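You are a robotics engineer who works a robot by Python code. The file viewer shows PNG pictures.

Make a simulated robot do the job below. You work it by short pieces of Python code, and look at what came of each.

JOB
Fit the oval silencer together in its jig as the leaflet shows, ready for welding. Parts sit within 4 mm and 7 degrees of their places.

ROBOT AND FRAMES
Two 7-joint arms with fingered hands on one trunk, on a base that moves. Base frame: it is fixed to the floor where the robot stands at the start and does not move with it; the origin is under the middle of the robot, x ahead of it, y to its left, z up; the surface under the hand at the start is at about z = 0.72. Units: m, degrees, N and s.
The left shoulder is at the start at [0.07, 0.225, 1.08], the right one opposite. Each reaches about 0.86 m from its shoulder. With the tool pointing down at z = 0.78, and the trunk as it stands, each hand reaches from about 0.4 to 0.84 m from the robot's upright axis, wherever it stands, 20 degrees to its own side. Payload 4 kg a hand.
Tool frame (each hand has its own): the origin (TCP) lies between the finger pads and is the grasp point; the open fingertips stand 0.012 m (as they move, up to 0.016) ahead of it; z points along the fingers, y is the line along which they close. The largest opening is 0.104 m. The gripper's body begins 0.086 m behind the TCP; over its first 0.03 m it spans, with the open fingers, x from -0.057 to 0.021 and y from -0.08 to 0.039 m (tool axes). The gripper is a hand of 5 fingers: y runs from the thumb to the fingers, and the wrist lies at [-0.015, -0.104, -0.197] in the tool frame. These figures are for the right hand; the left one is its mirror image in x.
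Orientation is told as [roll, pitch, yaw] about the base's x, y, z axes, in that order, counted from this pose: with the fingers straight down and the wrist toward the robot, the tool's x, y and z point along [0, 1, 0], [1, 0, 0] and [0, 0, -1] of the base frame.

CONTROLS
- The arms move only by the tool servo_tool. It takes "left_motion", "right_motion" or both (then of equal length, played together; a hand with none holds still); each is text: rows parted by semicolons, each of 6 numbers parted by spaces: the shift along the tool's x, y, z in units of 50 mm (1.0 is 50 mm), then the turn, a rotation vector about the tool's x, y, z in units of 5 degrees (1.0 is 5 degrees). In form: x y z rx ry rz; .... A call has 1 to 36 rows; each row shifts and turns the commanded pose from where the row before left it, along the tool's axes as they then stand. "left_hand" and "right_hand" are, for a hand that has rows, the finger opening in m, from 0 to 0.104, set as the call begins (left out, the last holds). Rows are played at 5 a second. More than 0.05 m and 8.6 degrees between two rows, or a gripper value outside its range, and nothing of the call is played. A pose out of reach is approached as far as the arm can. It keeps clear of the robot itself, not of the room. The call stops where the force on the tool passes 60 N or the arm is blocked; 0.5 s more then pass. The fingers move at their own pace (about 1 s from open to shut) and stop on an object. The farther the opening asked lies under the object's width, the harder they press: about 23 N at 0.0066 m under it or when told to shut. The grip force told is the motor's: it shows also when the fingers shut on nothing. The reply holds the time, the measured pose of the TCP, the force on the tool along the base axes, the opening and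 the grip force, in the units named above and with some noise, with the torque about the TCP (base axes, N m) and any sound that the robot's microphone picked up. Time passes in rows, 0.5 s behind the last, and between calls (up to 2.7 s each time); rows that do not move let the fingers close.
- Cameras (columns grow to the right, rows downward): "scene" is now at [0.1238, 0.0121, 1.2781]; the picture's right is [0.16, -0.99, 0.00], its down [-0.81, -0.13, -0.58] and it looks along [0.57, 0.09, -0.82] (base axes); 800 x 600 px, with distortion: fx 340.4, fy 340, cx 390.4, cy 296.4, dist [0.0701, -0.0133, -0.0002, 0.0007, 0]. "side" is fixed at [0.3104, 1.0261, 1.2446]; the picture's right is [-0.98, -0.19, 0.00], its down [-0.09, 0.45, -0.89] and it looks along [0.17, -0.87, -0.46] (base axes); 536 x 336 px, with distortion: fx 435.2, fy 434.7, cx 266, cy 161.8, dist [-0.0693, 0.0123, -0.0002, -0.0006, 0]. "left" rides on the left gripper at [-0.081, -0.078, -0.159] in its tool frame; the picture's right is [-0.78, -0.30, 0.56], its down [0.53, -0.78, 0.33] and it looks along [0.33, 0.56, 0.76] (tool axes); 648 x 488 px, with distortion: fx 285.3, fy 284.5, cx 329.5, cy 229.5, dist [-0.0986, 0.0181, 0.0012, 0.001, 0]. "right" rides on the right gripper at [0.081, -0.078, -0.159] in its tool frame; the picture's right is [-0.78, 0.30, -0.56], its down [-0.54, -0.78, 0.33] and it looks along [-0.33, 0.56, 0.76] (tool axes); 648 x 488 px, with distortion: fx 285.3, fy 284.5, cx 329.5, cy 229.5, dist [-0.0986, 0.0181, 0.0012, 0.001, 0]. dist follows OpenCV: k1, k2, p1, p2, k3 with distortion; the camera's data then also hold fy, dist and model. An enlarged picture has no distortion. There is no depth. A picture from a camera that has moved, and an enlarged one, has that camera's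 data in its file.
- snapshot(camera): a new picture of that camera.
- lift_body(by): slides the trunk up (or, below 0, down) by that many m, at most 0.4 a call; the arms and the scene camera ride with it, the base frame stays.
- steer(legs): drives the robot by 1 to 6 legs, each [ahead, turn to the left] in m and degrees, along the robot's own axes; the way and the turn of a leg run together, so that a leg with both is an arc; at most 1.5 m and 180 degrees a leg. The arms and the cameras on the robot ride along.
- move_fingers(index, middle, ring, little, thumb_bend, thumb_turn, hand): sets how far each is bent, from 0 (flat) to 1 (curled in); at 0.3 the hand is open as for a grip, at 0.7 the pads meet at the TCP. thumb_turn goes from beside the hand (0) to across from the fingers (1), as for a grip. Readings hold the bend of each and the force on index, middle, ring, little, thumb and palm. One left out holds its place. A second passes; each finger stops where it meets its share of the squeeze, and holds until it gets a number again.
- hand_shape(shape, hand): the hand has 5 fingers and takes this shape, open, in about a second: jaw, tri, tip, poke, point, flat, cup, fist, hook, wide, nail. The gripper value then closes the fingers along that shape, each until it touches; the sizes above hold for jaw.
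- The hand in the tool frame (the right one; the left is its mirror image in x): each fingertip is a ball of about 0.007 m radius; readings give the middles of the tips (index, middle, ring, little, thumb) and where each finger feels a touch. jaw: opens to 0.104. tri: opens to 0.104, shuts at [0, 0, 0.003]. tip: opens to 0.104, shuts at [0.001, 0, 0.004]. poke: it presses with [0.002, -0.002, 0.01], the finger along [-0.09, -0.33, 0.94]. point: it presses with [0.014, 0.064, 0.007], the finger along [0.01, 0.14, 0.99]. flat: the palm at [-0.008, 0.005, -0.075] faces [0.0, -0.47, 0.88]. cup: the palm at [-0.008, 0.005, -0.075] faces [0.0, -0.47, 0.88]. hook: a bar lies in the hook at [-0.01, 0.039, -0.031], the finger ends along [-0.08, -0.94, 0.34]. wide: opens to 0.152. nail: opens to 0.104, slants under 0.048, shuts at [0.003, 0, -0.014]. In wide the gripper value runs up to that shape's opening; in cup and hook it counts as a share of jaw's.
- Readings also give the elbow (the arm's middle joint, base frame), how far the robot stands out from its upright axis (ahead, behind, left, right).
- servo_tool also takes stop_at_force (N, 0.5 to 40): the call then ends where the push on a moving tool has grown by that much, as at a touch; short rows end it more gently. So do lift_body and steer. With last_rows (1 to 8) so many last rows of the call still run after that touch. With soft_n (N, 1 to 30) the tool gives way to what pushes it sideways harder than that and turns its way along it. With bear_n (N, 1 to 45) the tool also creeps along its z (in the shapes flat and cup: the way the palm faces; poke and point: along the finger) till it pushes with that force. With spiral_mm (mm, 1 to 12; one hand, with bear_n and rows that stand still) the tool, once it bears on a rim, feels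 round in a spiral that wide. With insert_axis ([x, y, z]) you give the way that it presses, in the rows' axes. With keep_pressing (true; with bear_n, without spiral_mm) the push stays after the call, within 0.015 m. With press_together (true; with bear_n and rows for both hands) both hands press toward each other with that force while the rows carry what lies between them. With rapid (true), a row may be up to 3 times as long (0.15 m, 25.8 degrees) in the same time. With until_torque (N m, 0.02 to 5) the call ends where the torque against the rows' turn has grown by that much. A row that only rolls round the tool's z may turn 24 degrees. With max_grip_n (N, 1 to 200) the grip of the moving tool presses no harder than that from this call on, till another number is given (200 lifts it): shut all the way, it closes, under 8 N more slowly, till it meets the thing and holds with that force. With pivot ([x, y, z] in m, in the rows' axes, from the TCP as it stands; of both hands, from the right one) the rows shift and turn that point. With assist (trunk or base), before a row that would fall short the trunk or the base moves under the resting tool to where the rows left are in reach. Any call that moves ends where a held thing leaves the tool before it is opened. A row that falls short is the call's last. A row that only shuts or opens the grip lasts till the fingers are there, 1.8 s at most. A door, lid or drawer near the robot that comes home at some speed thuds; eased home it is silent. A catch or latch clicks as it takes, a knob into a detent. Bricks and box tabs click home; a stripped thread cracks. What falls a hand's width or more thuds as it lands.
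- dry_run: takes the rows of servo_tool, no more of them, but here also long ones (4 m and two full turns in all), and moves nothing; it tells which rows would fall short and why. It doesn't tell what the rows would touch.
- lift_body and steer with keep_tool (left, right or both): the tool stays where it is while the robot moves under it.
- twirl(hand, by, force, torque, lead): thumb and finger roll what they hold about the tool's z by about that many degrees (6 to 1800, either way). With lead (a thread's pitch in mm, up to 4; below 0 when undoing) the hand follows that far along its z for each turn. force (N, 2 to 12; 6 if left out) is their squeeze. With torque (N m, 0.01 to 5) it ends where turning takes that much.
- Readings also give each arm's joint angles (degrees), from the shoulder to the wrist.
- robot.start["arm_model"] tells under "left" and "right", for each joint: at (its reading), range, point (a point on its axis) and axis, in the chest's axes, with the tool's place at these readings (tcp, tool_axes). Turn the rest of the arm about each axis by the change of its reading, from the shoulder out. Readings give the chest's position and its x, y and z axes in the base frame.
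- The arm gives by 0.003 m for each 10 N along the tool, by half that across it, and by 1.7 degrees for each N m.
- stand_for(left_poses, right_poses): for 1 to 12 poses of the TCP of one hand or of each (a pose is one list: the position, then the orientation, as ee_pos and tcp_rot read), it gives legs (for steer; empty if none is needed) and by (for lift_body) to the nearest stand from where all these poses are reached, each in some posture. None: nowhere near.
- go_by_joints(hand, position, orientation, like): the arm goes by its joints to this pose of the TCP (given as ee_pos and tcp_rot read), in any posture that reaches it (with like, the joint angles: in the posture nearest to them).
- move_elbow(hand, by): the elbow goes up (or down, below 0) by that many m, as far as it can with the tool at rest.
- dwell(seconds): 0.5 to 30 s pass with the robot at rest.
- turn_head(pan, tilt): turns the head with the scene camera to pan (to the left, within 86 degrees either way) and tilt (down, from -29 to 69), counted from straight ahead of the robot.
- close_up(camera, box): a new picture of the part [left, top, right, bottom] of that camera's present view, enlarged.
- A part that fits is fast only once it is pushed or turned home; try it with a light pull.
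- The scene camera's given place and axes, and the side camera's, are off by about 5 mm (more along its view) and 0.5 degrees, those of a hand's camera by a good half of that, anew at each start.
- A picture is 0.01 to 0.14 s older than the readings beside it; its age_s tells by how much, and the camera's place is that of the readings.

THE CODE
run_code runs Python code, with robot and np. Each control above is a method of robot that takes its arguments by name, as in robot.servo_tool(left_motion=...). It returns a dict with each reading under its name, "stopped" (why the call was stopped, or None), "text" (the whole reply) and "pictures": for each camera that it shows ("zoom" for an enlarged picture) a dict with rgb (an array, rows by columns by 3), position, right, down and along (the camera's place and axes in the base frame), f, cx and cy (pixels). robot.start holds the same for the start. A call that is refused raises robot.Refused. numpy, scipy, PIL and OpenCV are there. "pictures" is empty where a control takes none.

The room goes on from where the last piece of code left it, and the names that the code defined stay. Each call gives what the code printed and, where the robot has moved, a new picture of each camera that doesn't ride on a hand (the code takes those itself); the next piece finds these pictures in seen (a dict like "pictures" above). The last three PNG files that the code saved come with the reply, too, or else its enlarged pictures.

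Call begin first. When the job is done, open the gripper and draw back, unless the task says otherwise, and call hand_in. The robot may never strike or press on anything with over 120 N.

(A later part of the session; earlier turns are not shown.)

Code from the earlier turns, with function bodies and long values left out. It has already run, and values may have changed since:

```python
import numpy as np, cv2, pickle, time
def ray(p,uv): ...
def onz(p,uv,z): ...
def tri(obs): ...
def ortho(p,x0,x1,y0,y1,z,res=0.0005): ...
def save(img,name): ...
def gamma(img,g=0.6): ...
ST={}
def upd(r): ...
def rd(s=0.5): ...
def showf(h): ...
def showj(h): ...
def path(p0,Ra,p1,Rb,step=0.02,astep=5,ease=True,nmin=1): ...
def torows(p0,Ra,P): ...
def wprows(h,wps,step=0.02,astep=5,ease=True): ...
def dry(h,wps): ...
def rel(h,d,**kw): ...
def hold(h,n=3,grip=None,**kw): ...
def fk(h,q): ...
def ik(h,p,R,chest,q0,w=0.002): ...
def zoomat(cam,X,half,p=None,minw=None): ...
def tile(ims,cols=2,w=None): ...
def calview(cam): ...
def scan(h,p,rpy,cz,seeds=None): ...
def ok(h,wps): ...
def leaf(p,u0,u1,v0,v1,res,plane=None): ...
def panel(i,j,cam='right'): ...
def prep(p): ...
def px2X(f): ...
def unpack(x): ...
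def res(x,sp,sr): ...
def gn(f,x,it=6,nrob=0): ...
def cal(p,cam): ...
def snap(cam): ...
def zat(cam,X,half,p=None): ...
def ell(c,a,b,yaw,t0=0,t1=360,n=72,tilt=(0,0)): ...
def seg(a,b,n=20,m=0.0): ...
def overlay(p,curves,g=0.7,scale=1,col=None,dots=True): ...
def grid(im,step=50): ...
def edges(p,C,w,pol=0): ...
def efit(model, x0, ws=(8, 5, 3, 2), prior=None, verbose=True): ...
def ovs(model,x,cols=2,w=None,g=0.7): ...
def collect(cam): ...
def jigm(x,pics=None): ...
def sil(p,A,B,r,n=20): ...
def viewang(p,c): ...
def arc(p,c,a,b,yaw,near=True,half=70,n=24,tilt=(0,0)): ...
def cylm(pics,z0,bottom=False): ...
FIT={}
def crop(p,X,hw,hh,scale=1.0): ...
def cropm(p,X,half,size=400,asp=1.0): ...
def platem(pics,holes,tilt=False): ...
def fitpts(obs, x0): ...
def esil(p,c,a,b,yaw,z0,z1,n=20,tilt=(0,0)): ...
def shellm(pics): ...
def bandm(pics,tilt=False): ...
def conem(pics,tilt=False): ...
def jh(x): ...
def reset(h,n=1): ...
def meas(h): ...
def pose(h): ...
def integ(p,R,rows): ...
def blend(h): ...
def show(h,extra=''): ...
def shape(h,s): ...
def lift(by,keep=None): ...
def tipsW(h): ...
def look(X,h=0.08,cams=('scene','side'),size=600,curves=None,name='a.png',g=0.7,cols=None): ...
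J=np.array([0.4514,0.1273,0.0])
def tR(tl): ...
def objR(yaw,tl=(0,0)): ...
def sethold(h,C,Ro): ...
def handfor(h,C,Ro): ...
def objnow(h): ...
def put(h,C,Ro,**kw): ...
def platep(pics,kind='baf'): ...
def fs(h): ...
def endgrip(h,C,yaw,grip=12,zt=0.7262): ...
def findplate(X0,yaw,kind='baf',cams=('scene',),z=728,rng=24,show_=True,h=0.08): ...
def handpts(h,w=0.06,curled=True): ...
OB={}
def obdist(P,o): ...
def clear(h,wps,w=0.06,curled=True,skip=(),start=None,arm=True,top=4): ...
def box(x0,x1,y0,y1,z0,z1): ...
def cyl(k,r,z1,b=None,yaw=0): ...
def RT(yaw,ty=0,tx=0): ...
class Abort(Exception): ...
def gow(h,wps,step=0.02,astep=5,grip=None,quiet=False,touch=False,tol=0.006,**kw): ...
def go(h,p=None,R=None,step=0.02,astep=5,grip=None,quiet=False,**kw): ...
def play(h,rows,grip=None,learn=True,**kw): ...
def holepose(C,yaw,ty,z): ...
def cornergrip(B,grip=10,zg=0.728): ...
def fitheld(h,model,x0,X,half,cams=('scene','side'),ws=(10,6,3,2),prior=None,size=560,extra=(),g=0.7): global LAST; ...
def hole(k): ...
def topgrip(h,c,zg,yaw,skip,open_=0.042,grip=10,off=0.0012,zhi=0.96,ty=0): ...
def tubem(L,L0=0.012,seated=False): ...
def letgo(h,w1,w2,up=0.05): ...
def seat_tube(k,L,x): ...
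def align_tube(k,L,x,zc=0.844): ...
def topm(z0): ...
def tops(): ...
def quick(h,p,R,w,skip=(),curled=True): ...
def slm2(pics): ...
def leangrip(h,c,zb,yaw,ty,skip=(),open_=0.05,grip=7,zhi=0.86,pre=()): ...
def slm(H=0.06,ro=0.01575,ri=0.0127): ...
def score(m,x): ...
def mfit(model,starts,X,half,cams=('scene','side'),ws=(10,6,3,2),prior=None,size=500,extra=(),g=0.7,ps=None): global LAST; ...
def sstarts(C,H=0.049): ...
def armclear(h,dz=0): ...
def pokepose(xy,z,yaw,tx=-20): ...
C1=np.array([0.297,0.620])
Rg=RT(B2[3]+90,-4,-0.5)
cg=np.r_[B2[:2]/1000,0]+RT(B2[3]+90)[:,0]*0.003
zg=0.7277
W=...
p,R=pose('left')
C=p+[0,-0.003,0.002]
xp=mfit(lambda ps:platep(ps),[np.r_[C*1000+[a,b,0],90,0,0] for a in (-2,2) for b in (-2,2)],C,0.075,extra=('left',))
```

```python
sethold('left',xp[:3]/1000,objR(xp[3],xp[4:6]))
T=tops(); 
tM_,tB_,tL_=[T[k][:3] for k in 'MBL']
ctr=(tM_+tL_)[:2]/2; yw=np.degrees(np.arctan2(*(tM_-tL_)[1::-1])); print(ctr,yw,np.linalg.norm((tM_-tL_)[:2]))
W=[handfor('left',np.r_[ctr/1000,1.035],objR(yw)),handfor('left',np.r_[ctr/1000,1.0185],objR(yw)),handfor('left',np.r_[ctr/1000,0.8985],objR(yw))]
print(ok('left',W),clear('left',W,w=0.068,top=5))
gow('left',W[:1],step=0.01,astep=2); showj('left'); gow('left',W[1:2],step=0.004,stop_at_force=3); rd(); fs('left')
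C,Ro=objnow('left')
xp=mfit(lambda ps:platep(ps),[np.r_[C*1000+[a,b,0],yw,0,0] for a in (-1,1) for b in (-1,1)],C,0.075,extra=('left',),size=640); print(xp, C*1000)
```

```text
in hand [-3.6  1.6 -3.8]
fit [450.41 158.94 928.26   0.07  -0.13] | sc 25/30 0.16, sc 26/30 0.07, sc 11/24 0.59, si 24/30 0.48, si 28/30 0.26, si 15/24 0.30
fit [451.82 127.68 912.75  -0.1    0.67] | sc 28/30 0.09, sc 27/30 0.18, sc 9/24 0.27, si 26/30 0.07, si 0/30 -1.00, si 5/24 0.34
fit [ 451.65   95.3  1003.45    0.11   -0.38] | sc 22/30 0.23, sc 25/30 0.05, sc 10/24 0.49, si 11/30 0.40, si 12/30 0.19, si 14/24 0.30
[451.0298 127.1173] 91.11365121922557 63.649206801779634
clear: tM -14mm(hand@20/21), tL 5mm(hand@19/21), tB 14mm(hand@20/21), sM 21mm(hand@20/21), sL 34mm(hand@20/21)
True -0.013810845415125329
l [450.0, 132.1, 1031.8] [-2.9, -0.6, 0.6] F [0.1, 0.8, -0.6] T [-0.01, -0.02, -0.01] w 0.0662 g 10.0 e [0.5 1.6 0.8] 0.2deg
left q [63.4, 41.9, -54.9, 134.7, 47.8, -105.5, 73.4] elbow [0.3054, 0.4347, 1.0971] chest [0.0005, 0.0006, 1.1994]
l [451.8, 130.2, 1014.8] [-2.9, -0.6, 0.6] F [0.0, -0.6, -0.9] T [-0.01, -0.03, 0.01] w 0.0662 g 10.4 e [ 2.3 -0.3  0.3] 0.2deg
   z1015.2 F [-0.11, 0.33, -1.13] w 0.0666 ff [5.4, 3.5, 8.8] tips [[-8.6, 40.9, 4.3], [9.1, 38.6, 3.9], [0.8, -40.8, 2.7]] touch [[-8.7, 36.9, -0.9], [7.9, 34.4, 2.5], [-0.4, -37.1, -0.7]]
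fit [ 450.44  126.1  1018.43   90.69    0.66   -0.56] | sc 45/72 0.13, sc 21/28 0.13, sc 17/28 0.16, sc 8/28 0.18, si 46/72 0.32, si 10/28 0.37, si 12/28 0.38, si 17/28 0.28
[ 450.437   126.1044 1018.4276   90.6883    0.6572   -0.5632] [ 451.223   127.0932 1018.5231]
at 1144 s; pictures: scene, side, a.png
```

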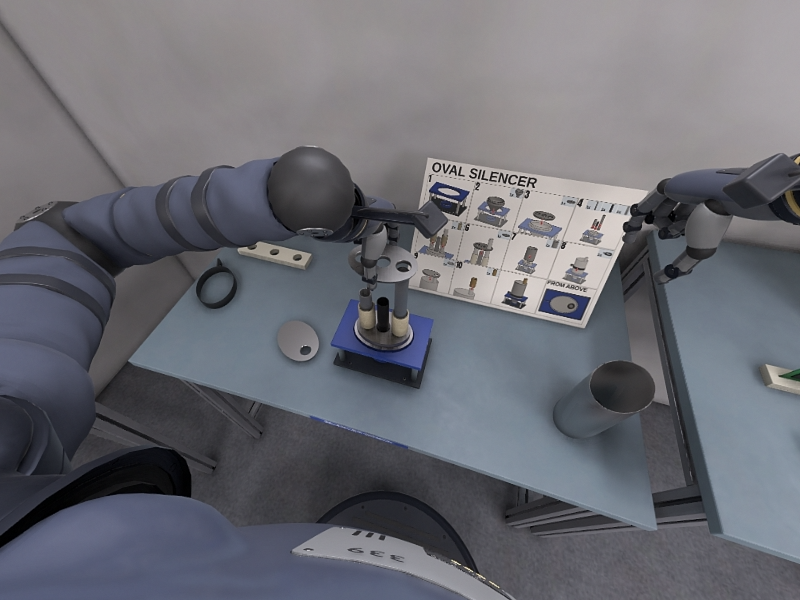

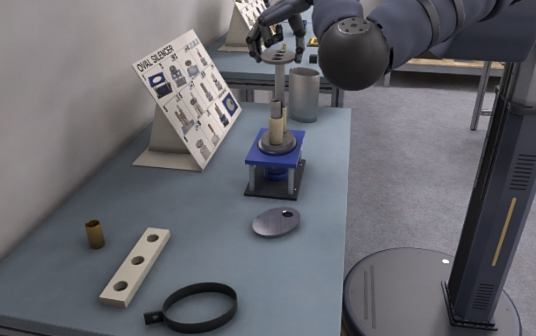

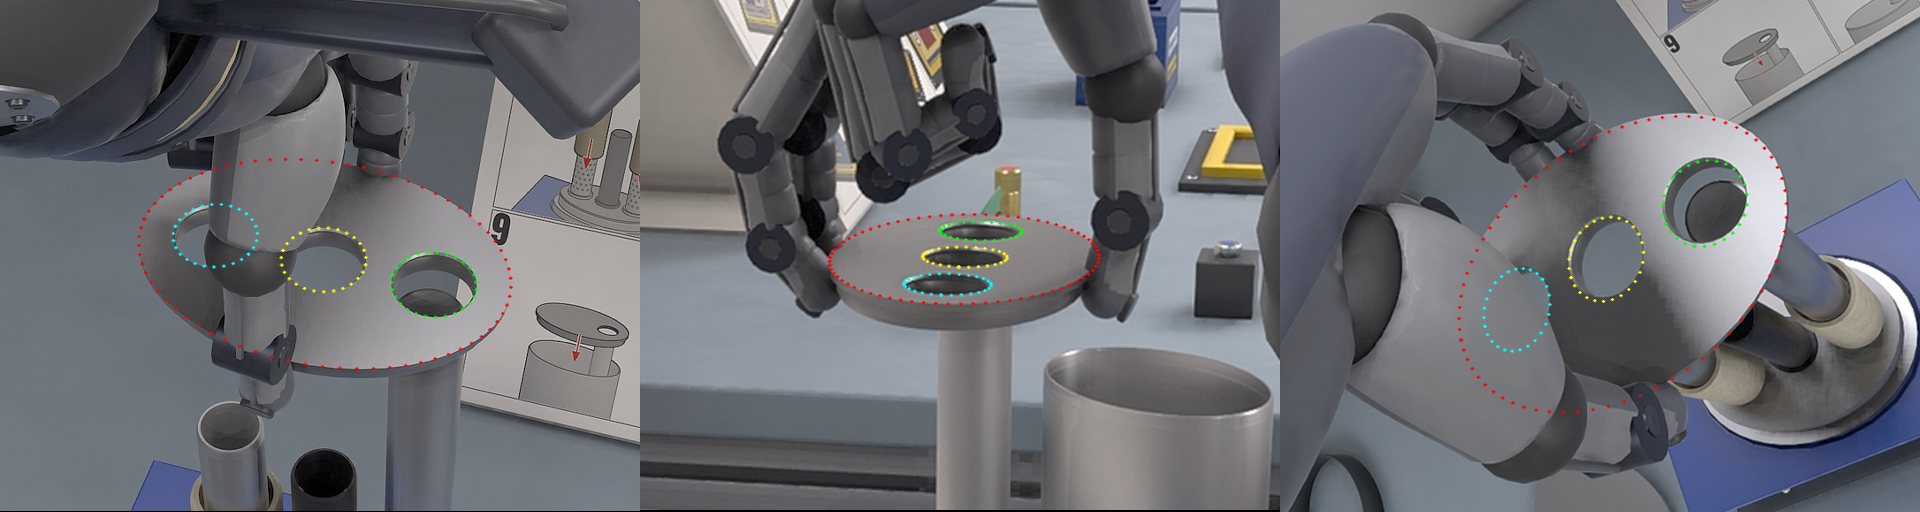

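```python
rel('left',[0.0009,0.0012,0],step=0.001,learn=False)
xp=mfit(lambda ps:platep(ps),[xp+[0.9,1.2,0,0,0,0]],C,0.075); print(xp, xp[:2]-32*np.array([np.cos(np.radians(xp[3])),np.sin(np.radians(xp[3]))]))
rel('left',[0,0,-0.022],step=0.0012,learn=False,stop_at_force=2,touch=True); rd(); fs('left')
C=xp[:3]/1000+[0,0,ST['left_ee_pos'][2]-1.0147]
xp=mfit(lambda ps:platep(ps),[np.r_[C*1000,xp[3:]]],C,0.075,extra=('left',),size=640); print(xp)
```

```text
l [452.1, 131.0, 1015.1] [-2.9, -0.6, 0.5] F [-0.2, 0.0, -1.7] T [-0.02, -0.01, 0.01] w 0.0666 g 10.0 e [ 1.5 -0.7  0.5] 0.2deg
fit [ 451.4   127.36 1018.94   90.68    0.63   -0.52] | sc 48/72 0.10, sc 23/28 0.15, sc 19/28 0.19, sc 10/28 0.15, si 44/72 0.35, si 10/28 0.40, si 11/28 0.42, si 17/28 0.38
[ 451.4014  127.3558 1018.9366   90.6803    0.6315   -0.5248] [451.7813  95.3581]
l [451.5, 132.9, 993.3] [-2.9, -0.6, 0.6] F [-0.2, -0.2, -2.1] T [0.0, 0.0, -0.03] w 0.0666 g 10.1 e [0.9 1.2 0.7] 0.2deg
   z993.3 F [-0.29, 0.02, -1.29] w 0.0666 ff [5.3, 3.4, 8.7] tips [[-8.6, 40.9, 4.3], [9.1, 38.6, 3.9], [0.8, -40.8, 2.7]] touch [[-9.2, 36.6, -1.5], [8.3, 35.6, 1.6], [-0.1, -36.6, -1.3]]
fit [451.85 128.02 996.15  90.64   0.52  -0.52] | sc 44/72 0.13, sc 18/28 0.11, sc 15/28 0.38, sc 7/28 0.11, si 42/72 0.40, si 14/28 0.43, si 12/28 0.45, si 15/28 0.11
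[451.8467 128.022  996.1539  90.6447   0.5192  -0.5179]
at 1149 s; pictures: scene, side, a.png
```

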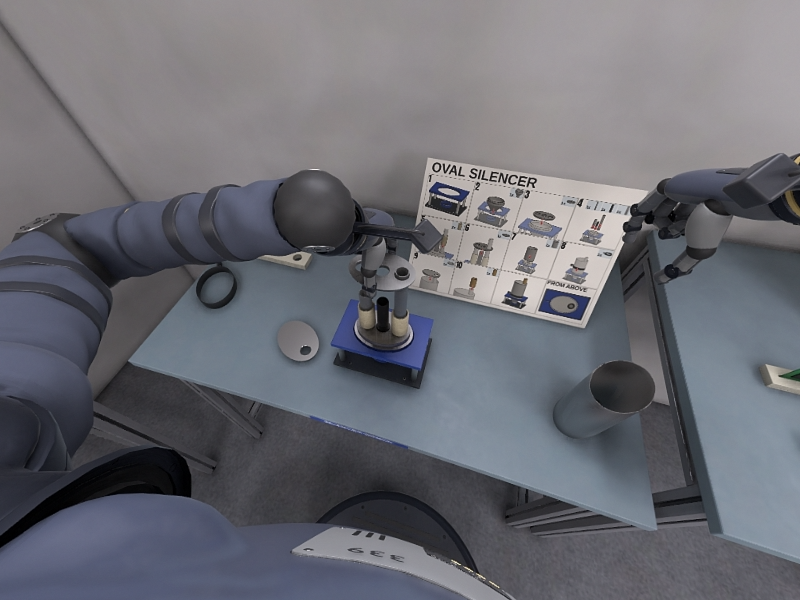

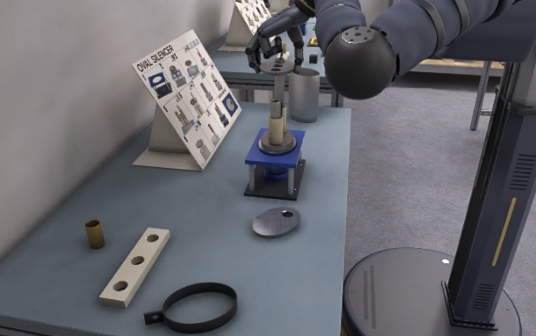

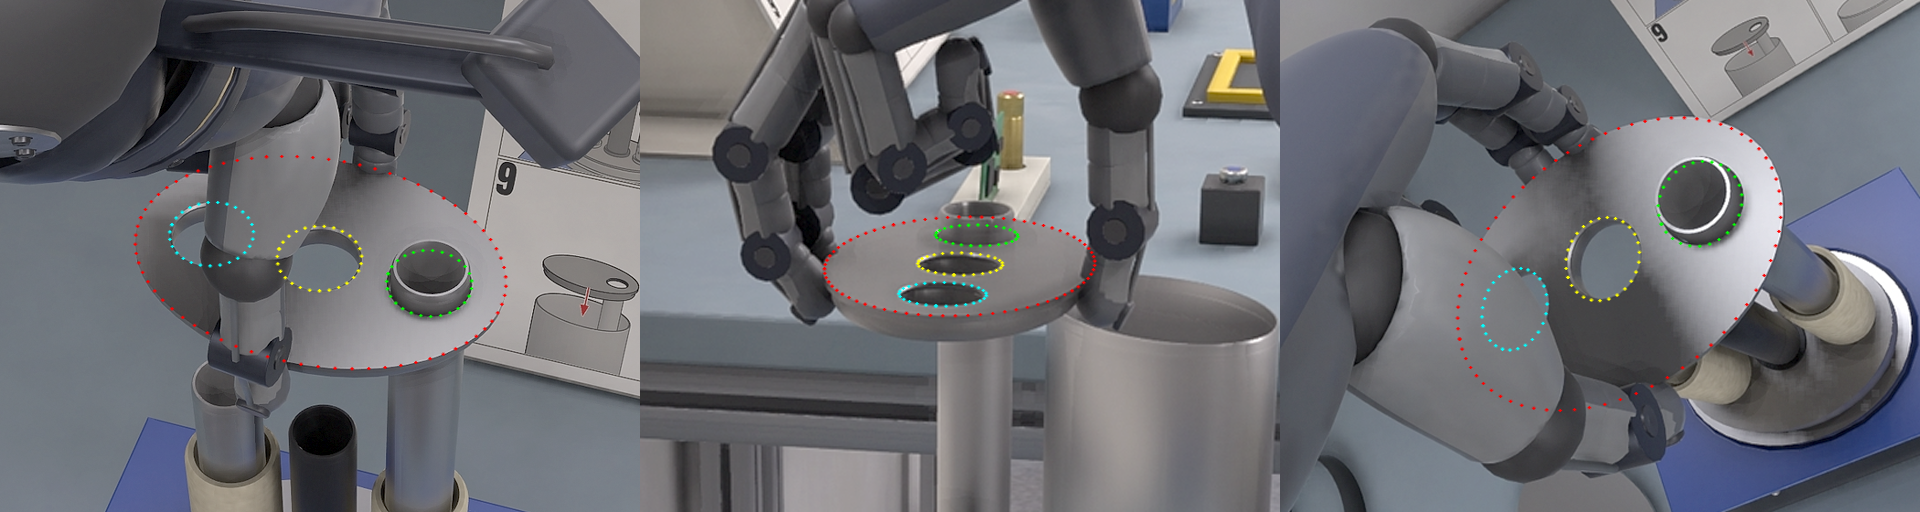

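```python
def pmeas(x,dz,size=640):
    x0=np.array(x,float); x0[2]+=dz
    x=mfit(lambda ps:platep(ps),[x0+[a,b,0,0,0,0] for a,b in ((0,0),(-1,-1),(1,1))],x0[:3]/1000,0.075,extra=('left',),size=size)
    u=np.array([np.cos(np.radians(x[3])),np.sin(np.radians(x[3]))]); print(np.round(x,2),'holes M',np.round(x[:2]+32*u,2),'L',np.round(x[:2]-32*u,2)); return x
rel('left',[-0.0005,-0.0007,-0.028],step=0.003,learn=False,stop_at_force=2.5,touch=True)
xp=pmeas(xp,-28)
d=(ctr-xp[:2])/1000
rel('left',[d[0],d[1],(941.5-xp[2])/1000],step=0.003,learn=False,stop_at_force=2.5,touch=True); rd(); fs('left')
xp=pmeas(xp,941.5-xp[2]); print(tM_,tB_,tL_)
```

```text
l [452.5, 132.2, 964.3] [-2.9, -0.6, 0.6] F [0.8, 0.6, -1.5] T [0.0, -0.01, -0.01] w 0.0666 g 9.5 e [ 2.4  1.2 -0.3] 0.2deg
fit [452.   127.71 968.52  90.7    0.24  -0.4 ] | sc 36/72 0.16, sc 16/28 0.13, sc 11/28 0.40, sc 8/28 0.06, si 39/72 0.19, si 13/28 0.36, si 15/28 0.40, si 16/28 0.13
[452.   127.71 968.52  90.7    0.24  -0.4 ] holes M [451.61 159.71] L [452.39  95.71]
l [450.4, 131.1, 936.6] [-2.9, -0.6, 0.6] F [-0.1, -1.1, -0.9] T [0.01, 0.01, 0.04] w 0.0666 g 10.5 e [ 1.3  0.7 -0.9] 0.2deg
   z936.6 F [0.15, -0.21, -1.28] w 0.0666 ff [5.4, 3.5, 8.6] tips [[-8.6, 40.9, 4.3], [9.1, 38.6, 3.9], [0.8, -40.8, 2.7]] touch [[-9.2, 36.8, -1.1], [7.5, 33.8, 1.3], [0.6, -37.3, -1.3]]
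fit [450.95 126.9  940.76  90.62   0.07  -0.46] | sc 28/72 0.24, sc 18/28 0.16, sc 13/28 0.37, sc 10/28 0.40, si 43/72 0.33, si 16/28 0.16, si 15/28 0.16, si 16/28 0.18
[450.95 126.9  940.76  90.62   0.07  -0.46] holes M [450.6  158.89] L [451.29  94.9 ]
[450.4112 158.9359 928.2565] [451.8235 127.6837 912.7494] [ 451.6483   95.2987 1003.4526]
at 1156 s; pictures: scene, side, a.png
```

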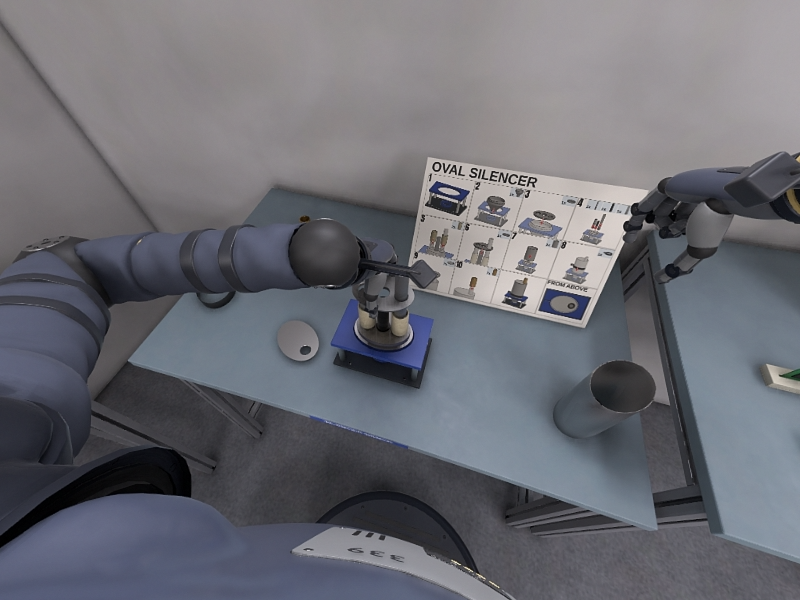

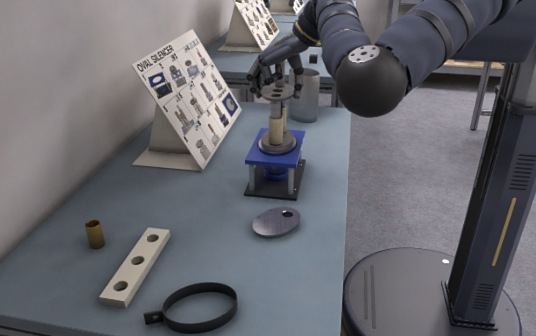

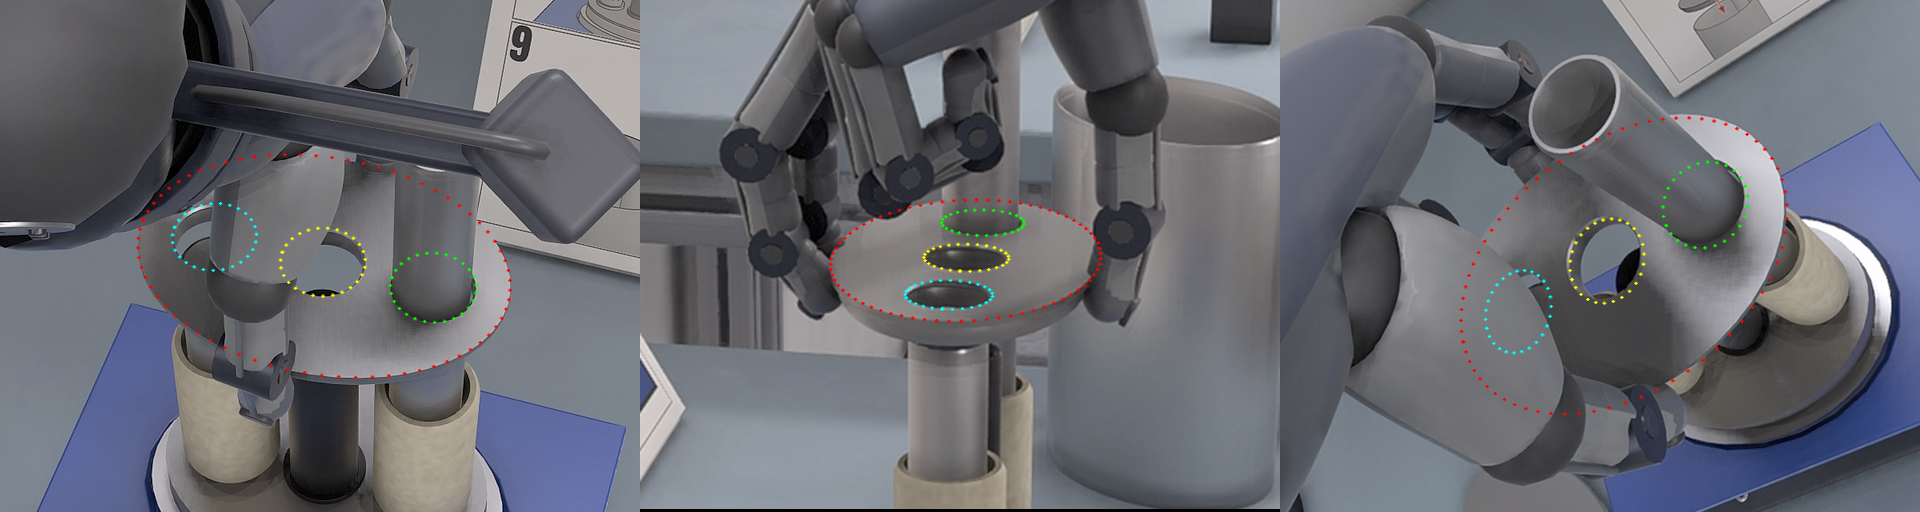

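```python
z0=ST['left_ee_pos'][2]
r=rel('left',[0,0,-0.016],step=0.0012,learn=False,stop_at_force=2,touch=True); rd(); fs('left')
xp=pmeas(xp,(ST['left_ee_pos'][2]-z0)*1000)
if not r['stopped']:
    z0=ST['left_ee_pos'][2]
    r=rel('left',[0,0,-0.014],step=0.001,learn=False,stop_at_force=2,touch=True); rd(); fs('left')
    xp=pmeas(xp,(ST['left_ee_pos'][2]-z0)*1000)
```

```text
l [451.7, 131.5, 922.0] [-2.9, -0.6, 0.6] F [0.1, 0.5, -1.5] T [0.02, -0.03, -0.01] w 0.0666 g 9.6 e [2.6 1.1 0.5] 0.2deg
   z921.9 F [-0.26, 0.4, -0.99] w 0.0666 ff [5.3, 3.6, 8.7] tips [[-8.6, 40.9, 4.3], [9.1, 38.6, 3.9], [0.8, -40.8, 2.7]] touch [[-8.9, 36.5, -1.2], [8.3, 34.7, 1.3], [0.4, -36.6, -2.1]]
fit [451.16 127.28 925.61  90.7    0.04  -0.49] | sc 37/72 0.23, sc 17/28 0.08, sc 14/28 0.12, sc 11/28 0.21, si 38/72 0.46, si 14/28 0.35, si 15/28 0.21, si 17/28 0.18
[451.16 127.28 925.61  90.7    0.04  -0.49] holes M [450.77 159.28] L [451.55  95.29]
l [450.7, 131.2, 907.6] [-2.9, -0.6, 0.6] F [0.7, -0.2, -1.4] T [0.0, 0.0, -0.03] w 0.0665 g 10.2 e [1.6 0.8 0.1] 0.2deg
   z907.6 F [-0.2, 0.11, -0.94] w 0.0665 ff [5.3, 3.5, 8.6] tips [[-8.6, 40.9, 4.3], [9.1, 38.6, 3.9], [0.8, -40.8, 2.7]] touch [[-9.2, 37.7, -0.9], [7.6, 33.8, 2.4], [-0.1, -36.9, -1.3]]
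fit [450.88 126.7  911.91  90.61   0.12  -0.57] | sc 34/72 0.17, sc 14/28 0.10, sc 12/28 0.18, sc 6/28 0.35, si 33/72 0.42, si 10/28 0.54, si 7/28 0.48, si 12/28 0.30
[450.88 126.7  911.91  90.61   0.12  -0.57] holes M [450.54 158.7 ] L [451.22  94.71]
at 1164 s; pictures: scene, side, a.png
```

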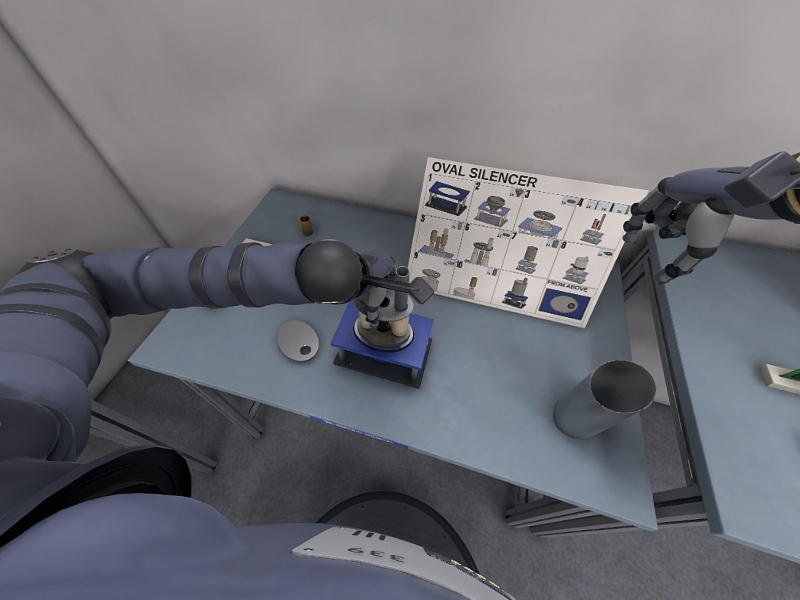

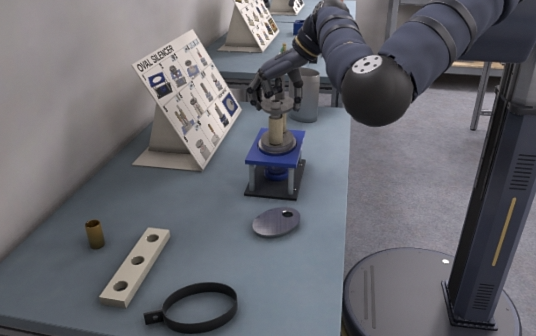

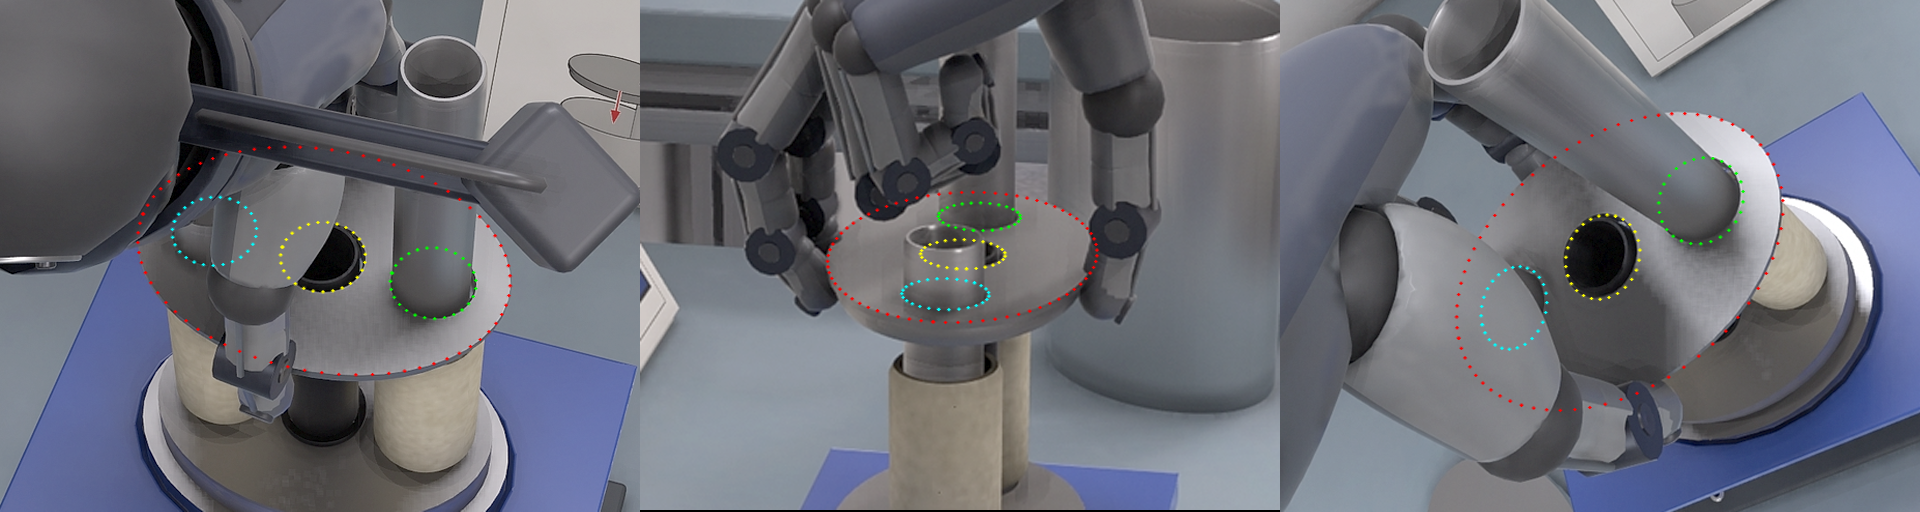

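```python
z0=ST['left_ee_pos'][2]
r=rel('left',[0,0,-0.016],step=0.001,learn=False,stop_at_force=2,touch=True); rd(); fs('left'); print(ST['left_finger forces'])
xp=pmeas(xp,(ST['left_ee_pos'][2]-z0)*1000)
```

```text
STOPPED stopped in row 13 (left hand): the force on the tool changed by as much as was asked; the 
l [451.0, 130.5, 898.3] [-2.9, -0.6, 0.5] F [0.1, 0.4, -0.2] T [0.06, 0.01, -0.02] w 0.0661 g 10.0 e [1.9 0.1 6.8] 0.2deg
   z898.2 F [0.51, 0.21, -0.14] w 0.0661 ff [5.2, 3.3, 8.6] tips [[-8.6, 40.9, 4.3], [9.1, 38.6, 3.9], [0.8, -40.8, 2.7]] touch [[-8.7, 36.8, -1.4], [7.7, 34.1, 1.7], [0.5, -36.7, -2.0]]
[5.2, 3.3, 2.1, 0.0, 8.6, 0.0]
fit [451.26 126.58 902.32  90.59   0.33  -0.48] | sc 38/72 0.19, sc 17/28 0.16, sc 12/28 0.32, sc 5/28 0.26, si 33/72 0.39, si 3/28 0.72, si 3/28 0.67, si 12/28 0.36
[451.26 126.58 902.32  90.59   0.33  -0.48] holes M [450.93 158.57] L [451.59  94.58]
at 1167 s; pictures: scene, side, a.png
```

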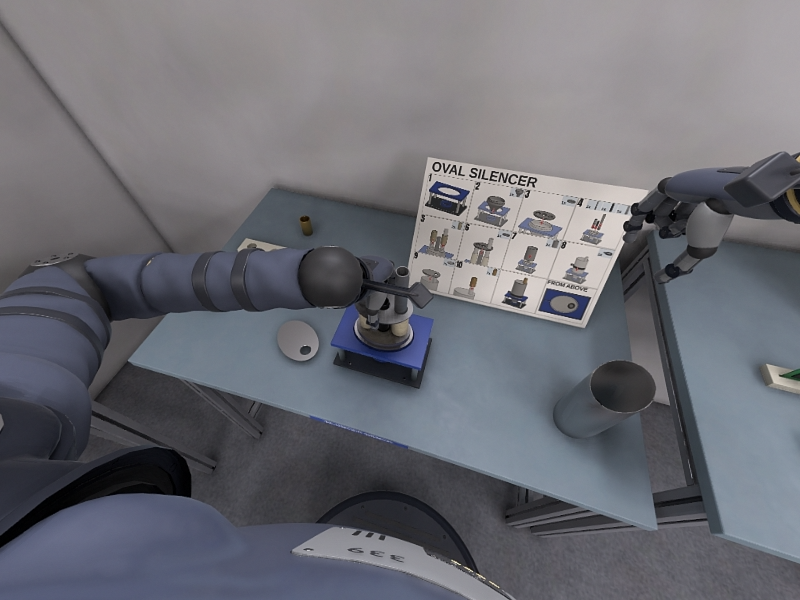

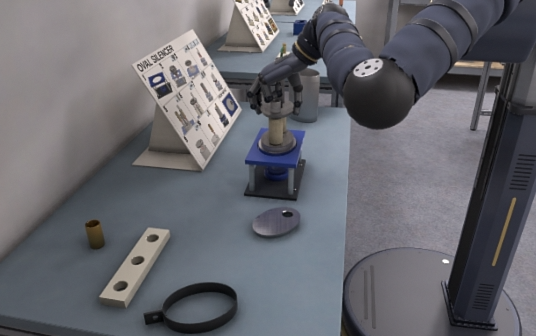

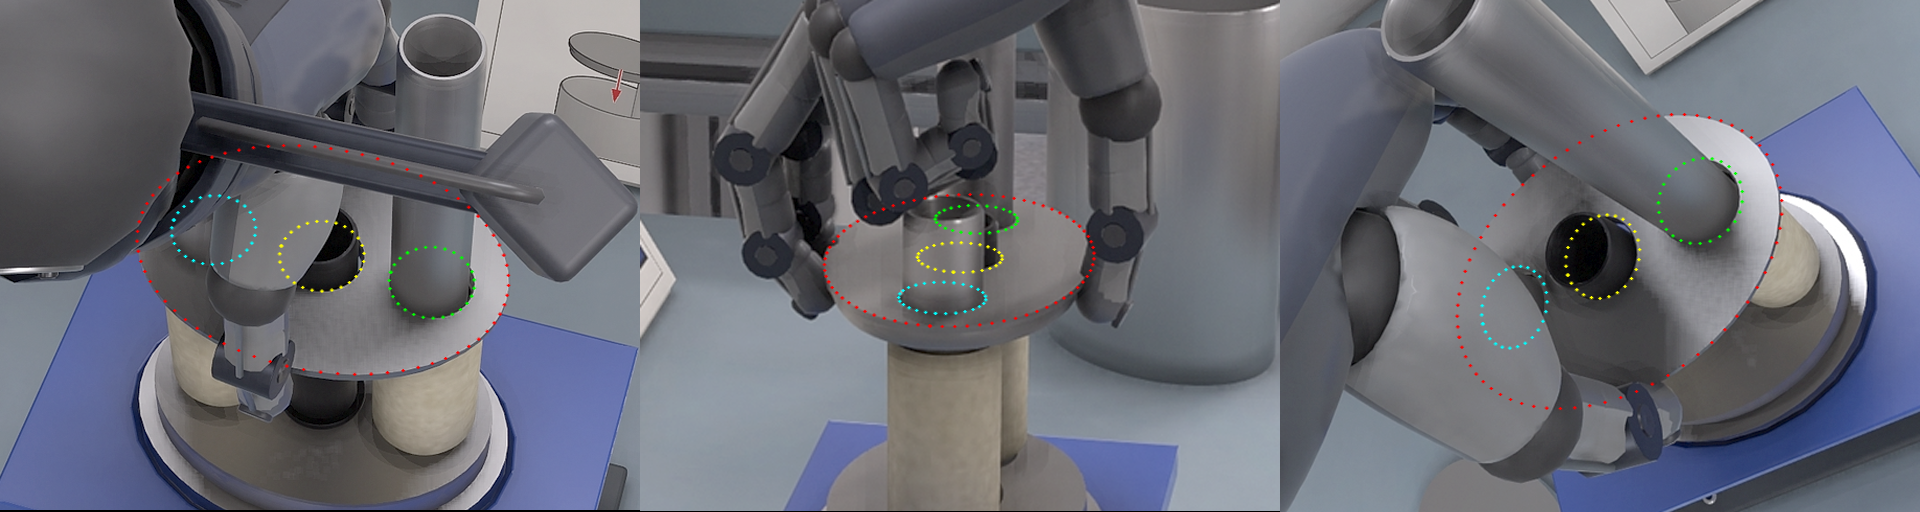

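```python
hold('left',3,max_grip_n=3); hold('left',5,grip=0.08); r=hold('left',4,grip=0.092); print(r['text'][-200:] if 'sound' in r['text'] else '')
rel('left',[0,0.002,0.02],step=0.003,stop_at_force=4); rel('left',[0,0.008,0.11],step=0.008,stop_at_force=4)
go('left',np.array([0.46,0.33,1.04]),RT(0),step=0.015); showj('left')
xp=pmeas(xp,898.5-xp[2]); T=tops()
xp=pmeas(xp,0)
```

```text
l [451.3, 131.9, 918.2] [-2.8, -0.6, 0.6] F [0.2, -0.4, -0.1] T [0.0, 0.04, 0.05] w 0.0901 g 0.1 e [ 2.2 -0.5 -0.1] 0.1deg
l [450.9, 140.9, 1027.8] [-2.8, -0.6, 0.6] F [-0.9, 0.0, 0.6] T [-0.01, 0.03, 0.02] w 0.0901 g 0.0 e [ 1.2  0.6 -0.5] 0.1deg
l [460.3, 330.5, 1038.8] [-0.3, -0.2, 0.4] F [-0.5, 0.0, -0.3] T [-0.01, -0.01, -0.03] w 0.0901 g 0.0 e [ 0.3  0.5 -1.2] 0.5deg
left q [57.6, 81.9, -47.4, 129.1, 66.5, -74.6, 47.4] elbow [0.1295, 0.5479, 1.1762] chest [0.0001, 0.0, 1.1981]
fit [451.32 126.91 899.22  91.17   0.14  -0.5 ] | sc 59/72 0.11, sc 16/28 0.14, sc 15/28 0.06, sc 19/28 0.12, si 43/72 0.38, si 5/28 0.97, si 4/28 0.66, si 16/28 0.17
[451.32 126.91 899.22  91.17   0.14  -0.5 ] holes M [450.66 158.9 ] L [451.97  94.92]
fit [450.82 158.98 928.27  -0.05  -0.27] | sc 20/30 0.10, sc 19/30 0.04, sc 11/24 0.47, si 22/30 0.25, si 20/30 0.45, si 12/24 0.30
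fit [450.93 127.23 913.72   1.53  -3.61] | sc 16/30 0.18, sc 15/30 0.09, sc 18/24 0.19, si 6/30 0.15, si 0/30 -1.00, si 5/24 0.19
fit [ 451.78   95.27 1003.26    0.08   -0.18] | sc 21/30 0.25, sc 28/30 0.06, sc 10/24 0.19, si 6/30 0.49, si 25/30 0.27, si 8/24 0.19
fit [451.27 126.91 899.22  91.16   0.14  -0.47] | sc 57/72 0.09, sc 17/28 0.12, sc 15/28 0.11, sc 20/28 0.13, si 39/72 0.42, si 5/28 0.83, si 4/28 0.86, si 17/28 0.21
[451.27 126.91 899.22  91.16   0.14  -0.47] holes M [450.62 158.9 ] L [451.92  94.92]
at 1182 s; pictures: scene, side, a.png
```

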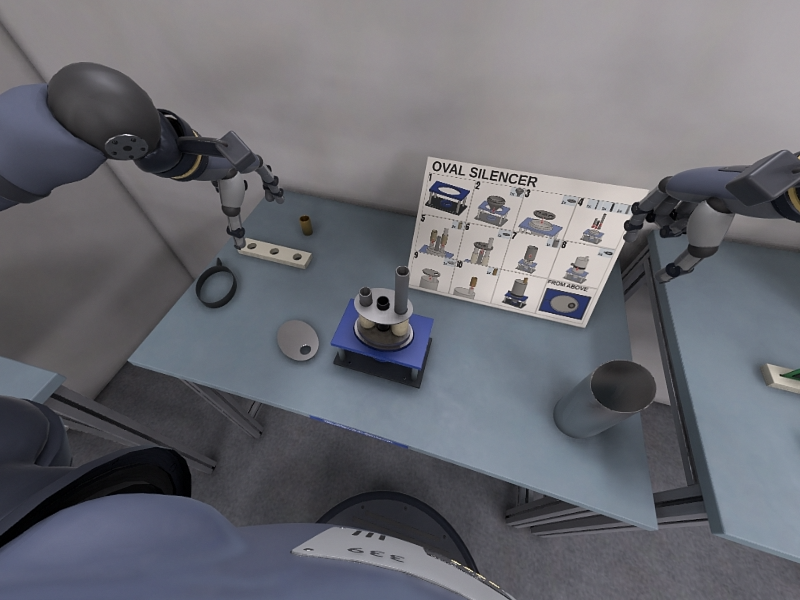

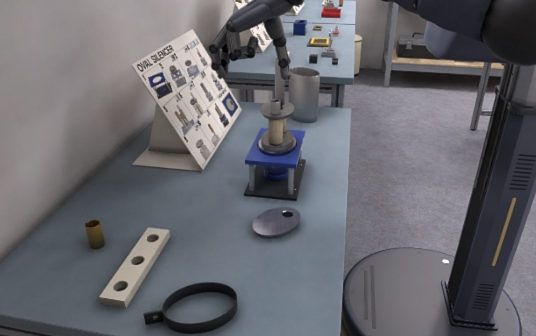

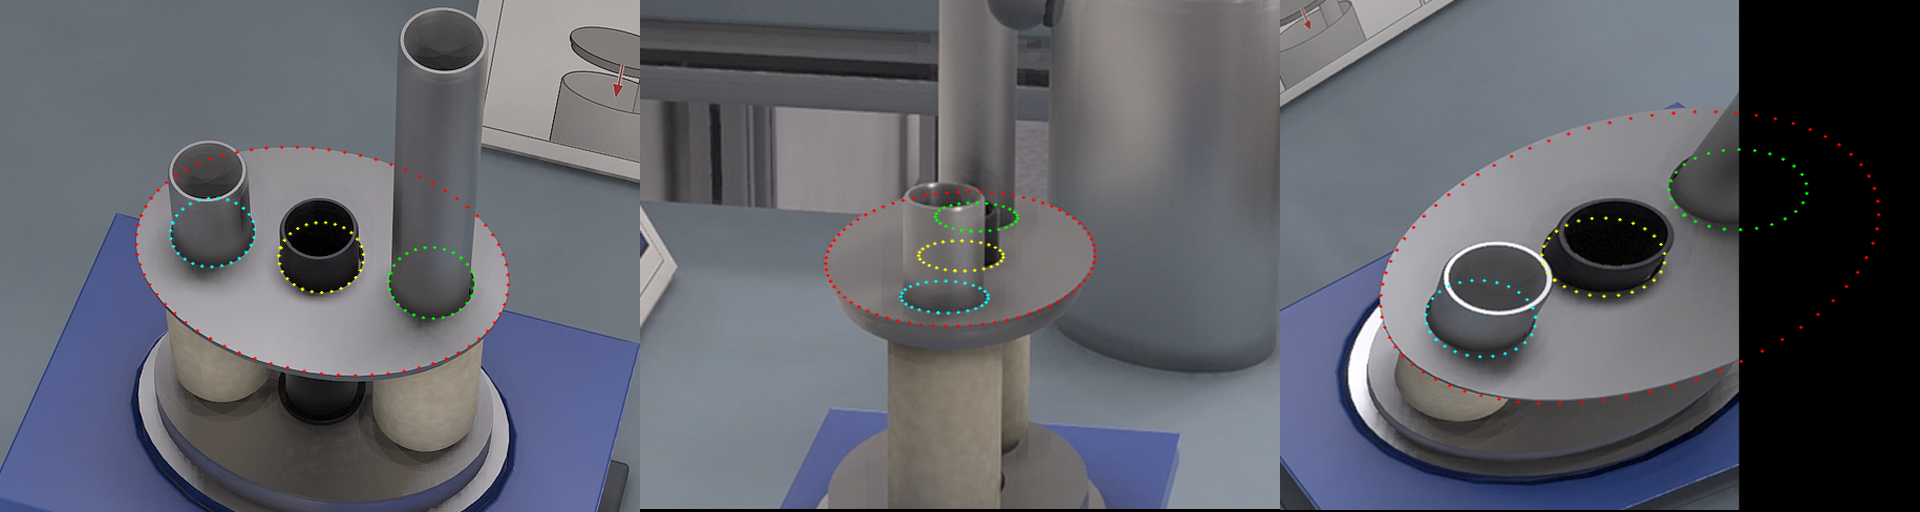

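```python
BAF2=xp.copy()
OB['b2']=('cyl',0.4513,0.1269,0.0535,0.0375,90,0.89,0.8995)
S=FIT['shell']; sc=np.r_[S[:2]/1000,0]
for yaw in (45.5,-134.5):
    W=[(np.array([0.45,0.05,1.12]),RT(-20 if yaw>0 else -60)),(sc+[0,0,1.0],RT(yaw)),(sc+[0,0,0.86],None)]
    print(yaw,dry('left',W).split('\n')[0]); print(quick('left',sc+[0,0,0.86],RT(yaw),0.1,skip=('shell',)))
for y,yaw in ((-0.09,-45),(-0.09,-20),(-0.12,-45)):
    c=np.array([0.42,y,0])
    W=[(np.array([0.43,0.05,1.10]),RT(-20)),(c+[0,0,1.0],RT(yaw)),(c+[0,0,0.86],None),(c+[0,0,1.16],None),(J+[0,0,1.16],RT(0)),(J+[0,0,0.955],RT(0))]
    print(y,yaw,dry('left',W).split('\n')[0]); print(quick('left',c+[0,0,0.86],RT(yaw),0.1,skip=('shell',)))
W=[(sc+[0,0,1.0],RT(45.5)),(sc+[0,0,0.86],None),(sc+[0,0,1.16],None),(J+[0,0,1.16],RT(0)),(J+[0,0,0.955],RT(0))]
print(dry('right',W).split('\n')[0]); print(clear('right',W[:2],w=0.1,skip=('shell',)))
```

```text
45.5 left hand would fall short: row 5, 6 (row 5: the arm would meet the robot's body; short by 0.095 m and 18.0 degrees; no clear posture reaches the last pose from here; with assist the robot looks for a place from which the rows are in reach)
tL 58 m0!
-134.5 left hand would fall short: row 6, 7 (row 6: the arm would meet the other arm; short by 0.064 m and 14.0 degrees; no clear posture reaches the last pose from here; it does with the base 0.1 m ahead and 0.0 to the left; it does with the tool turned by [0.0, -30.0, 0.0] degrees about the base axes; with assist the robot looks for a place from which the rows are in reach)
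tL 66 m0!
-0.09 -45 every row is in reach
tL 45 m33
-0.09 -20 every row is in reach
tL 54 m30
-0.12 -45 every row is in reach
tL 42 m35
every row is in reach
clear: benchR 87mm(hand@19/20), table 145mm(hand@19/20), leaf 191mm(hand@19/20), stand 199mm(hand@19/20)
0.08713399879749938
at 1182 s; pictures: scene, side
```

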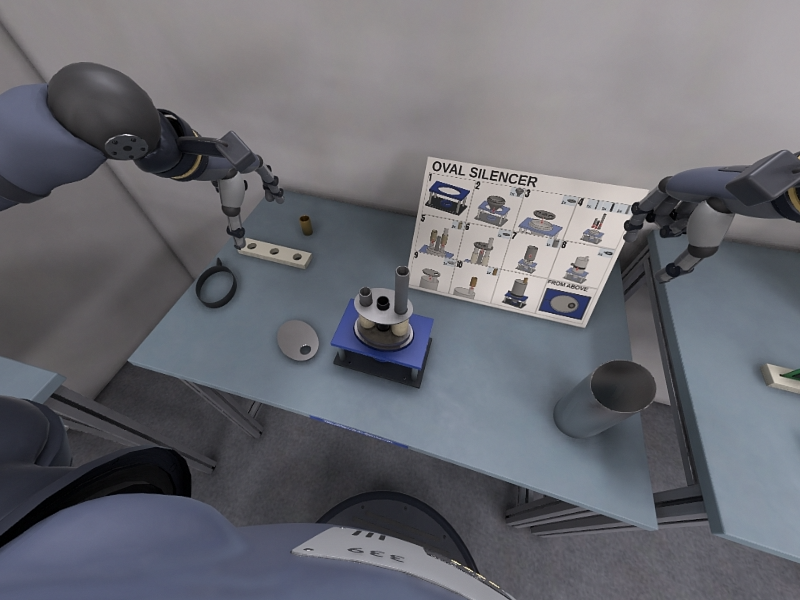

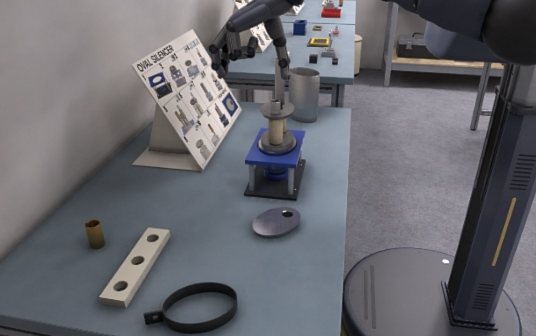

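```python
Rs=RT(S[3]+90)
go('right',sc+[0,0,1.0],Rs,step=0.015); showj('right')
shape('right','tri'); hold('right',4,grip=0.104,max_grip_n=200); print(ST['right_bend'],np.round(np.array(ST['right_fingertips'])*1000,1).tolist())
hold('right',4,grip=0.08); print(ST['right_bend'],np.round(np.array(ST['right_fingertips'])*1000,1).tolist())
hold('right',4,grip=0.104)
r=robot.move_fingers(ring=0.25,little=0.25,hand='right'); print(r['text'])
```

```text
r [433.0, -271.9, 999.4] [0.1, -0.3, 45.1] F [-0.8, 0.3, 0.1] T [0.01, 0.02, -0.01] w 0.0516 g 0.0 e [ 0.5  0.6 -0.6] 0.5deg
right q [68.4, 83.1, -67.2, 125.9, 90.9, -55.4, -3.5] elbow [0.1259, -0.5488, 1.184] chest [0.0, -0.0002, 1.1981]
[0.3, 0.3, 0.95, 0.97, 0.35, 0.97] [[7.8, 57.1, 2.7], [-8.8, 58.8, 3.5], [-25.0, -7.1, -54.8], [-37.2, -7.9, -61.9], [0.4, -58.6, 1.2]]
[0.39, 0.4, 0.95, 0.96, 0.4, 0.99] [[7.6, 47.4, 4.6], [-9.6, 46.5, 3.4], [-25.0, -7.1, -54.8], [-35.9, -8.0, -61.9], [0.0, -46.9, 3.2]]
clock: 1190.8
left_ee_pos: [0.4603, 0.3282, 1.0402]
left_tcp_rot: [-0.3, -0.2, 0.4]
left_ft_force: [-0.1, 0.0, -0.5]
left_mean force: [0.02, -0.1, -0.14]
left_wrist_torque: [-0.01, 0.05, -0.03]
left_grip_width: 0.0901
left_grip_force: 0.0
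left_shape: tri
left_bend: [0.35, 0.35, 0.95, 0.96, 0.36, 0.98]
left_finger forces: [0.1, 0.0, 0.0, 0.0, 0.0, 0.0]
left_fingertips: [[-0.0088, 0.0538, 0.0039], [0.0093, 0.0527, 0.0042], [0.0249, -0.0075, -0.0555], [0.0366, -0.0077, -0.0626], [0.0001, -0.0539, 0.0032]]
left_joint angles: [57.7, 81.8, -47.4, 129.0, 66.6, -74.8, 47.4]
left_elbow: [0.1295, 0.5479, 1.1762]
right_ee_pos: [0.4332, -0.2718, 0.9995]
right_tcp_rot: [0.1, -0.3, 45.1]
right_ft_force: [0.1, 0.3, -0.4]
right_mean force: [0.18, 0.19, 0.05]
right_wrist_torque: [0.04, 0.0, -0.02]
right_grip_width: 0.1035
right_grip_force: 0.1
right_shape: fingers
right_bend: [0.3, 0.3, 0.81, 0.83, 0.3, 0.97]
right_finger forces: [0.0, 0.0, 0.0, 0.0, 0.0, 0.0]
right_fingertips: [[0.0085, 0.0593, 0.0034], [-0.0091, 0.0592, 0.0033], [-0.0261, 0.0015, -0.0307], [-0.0372, -0.0022, -0.0404], [-0.0003, -0.0596, 0.0026]]
right_joint angles: [68.4, 83.0, -67.2, 125.8, 90.9, -55.5, -3.4]
right_elbow: [0.1259, -0.5488, 1.184]
trunk travel left (down, up): [-0.694, 0.246]
robot x, y, heading: [-0.0005, 0.0022, -0.1]
stands out: [0.536, 0.27, 0.621, 0.62]
chest position: [0.0001, -0.0001, 1.1981]
chest axes: [[1.0, 0.0, -0.0001], [0.0, 1.0, 0.0], [0.0001, 0.0, 1.0]]
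head pan, tilt: [16.1, 54.1]
stops so far: 2, the hardest at 62 N
at 1191 s; pictures: scene, side
```

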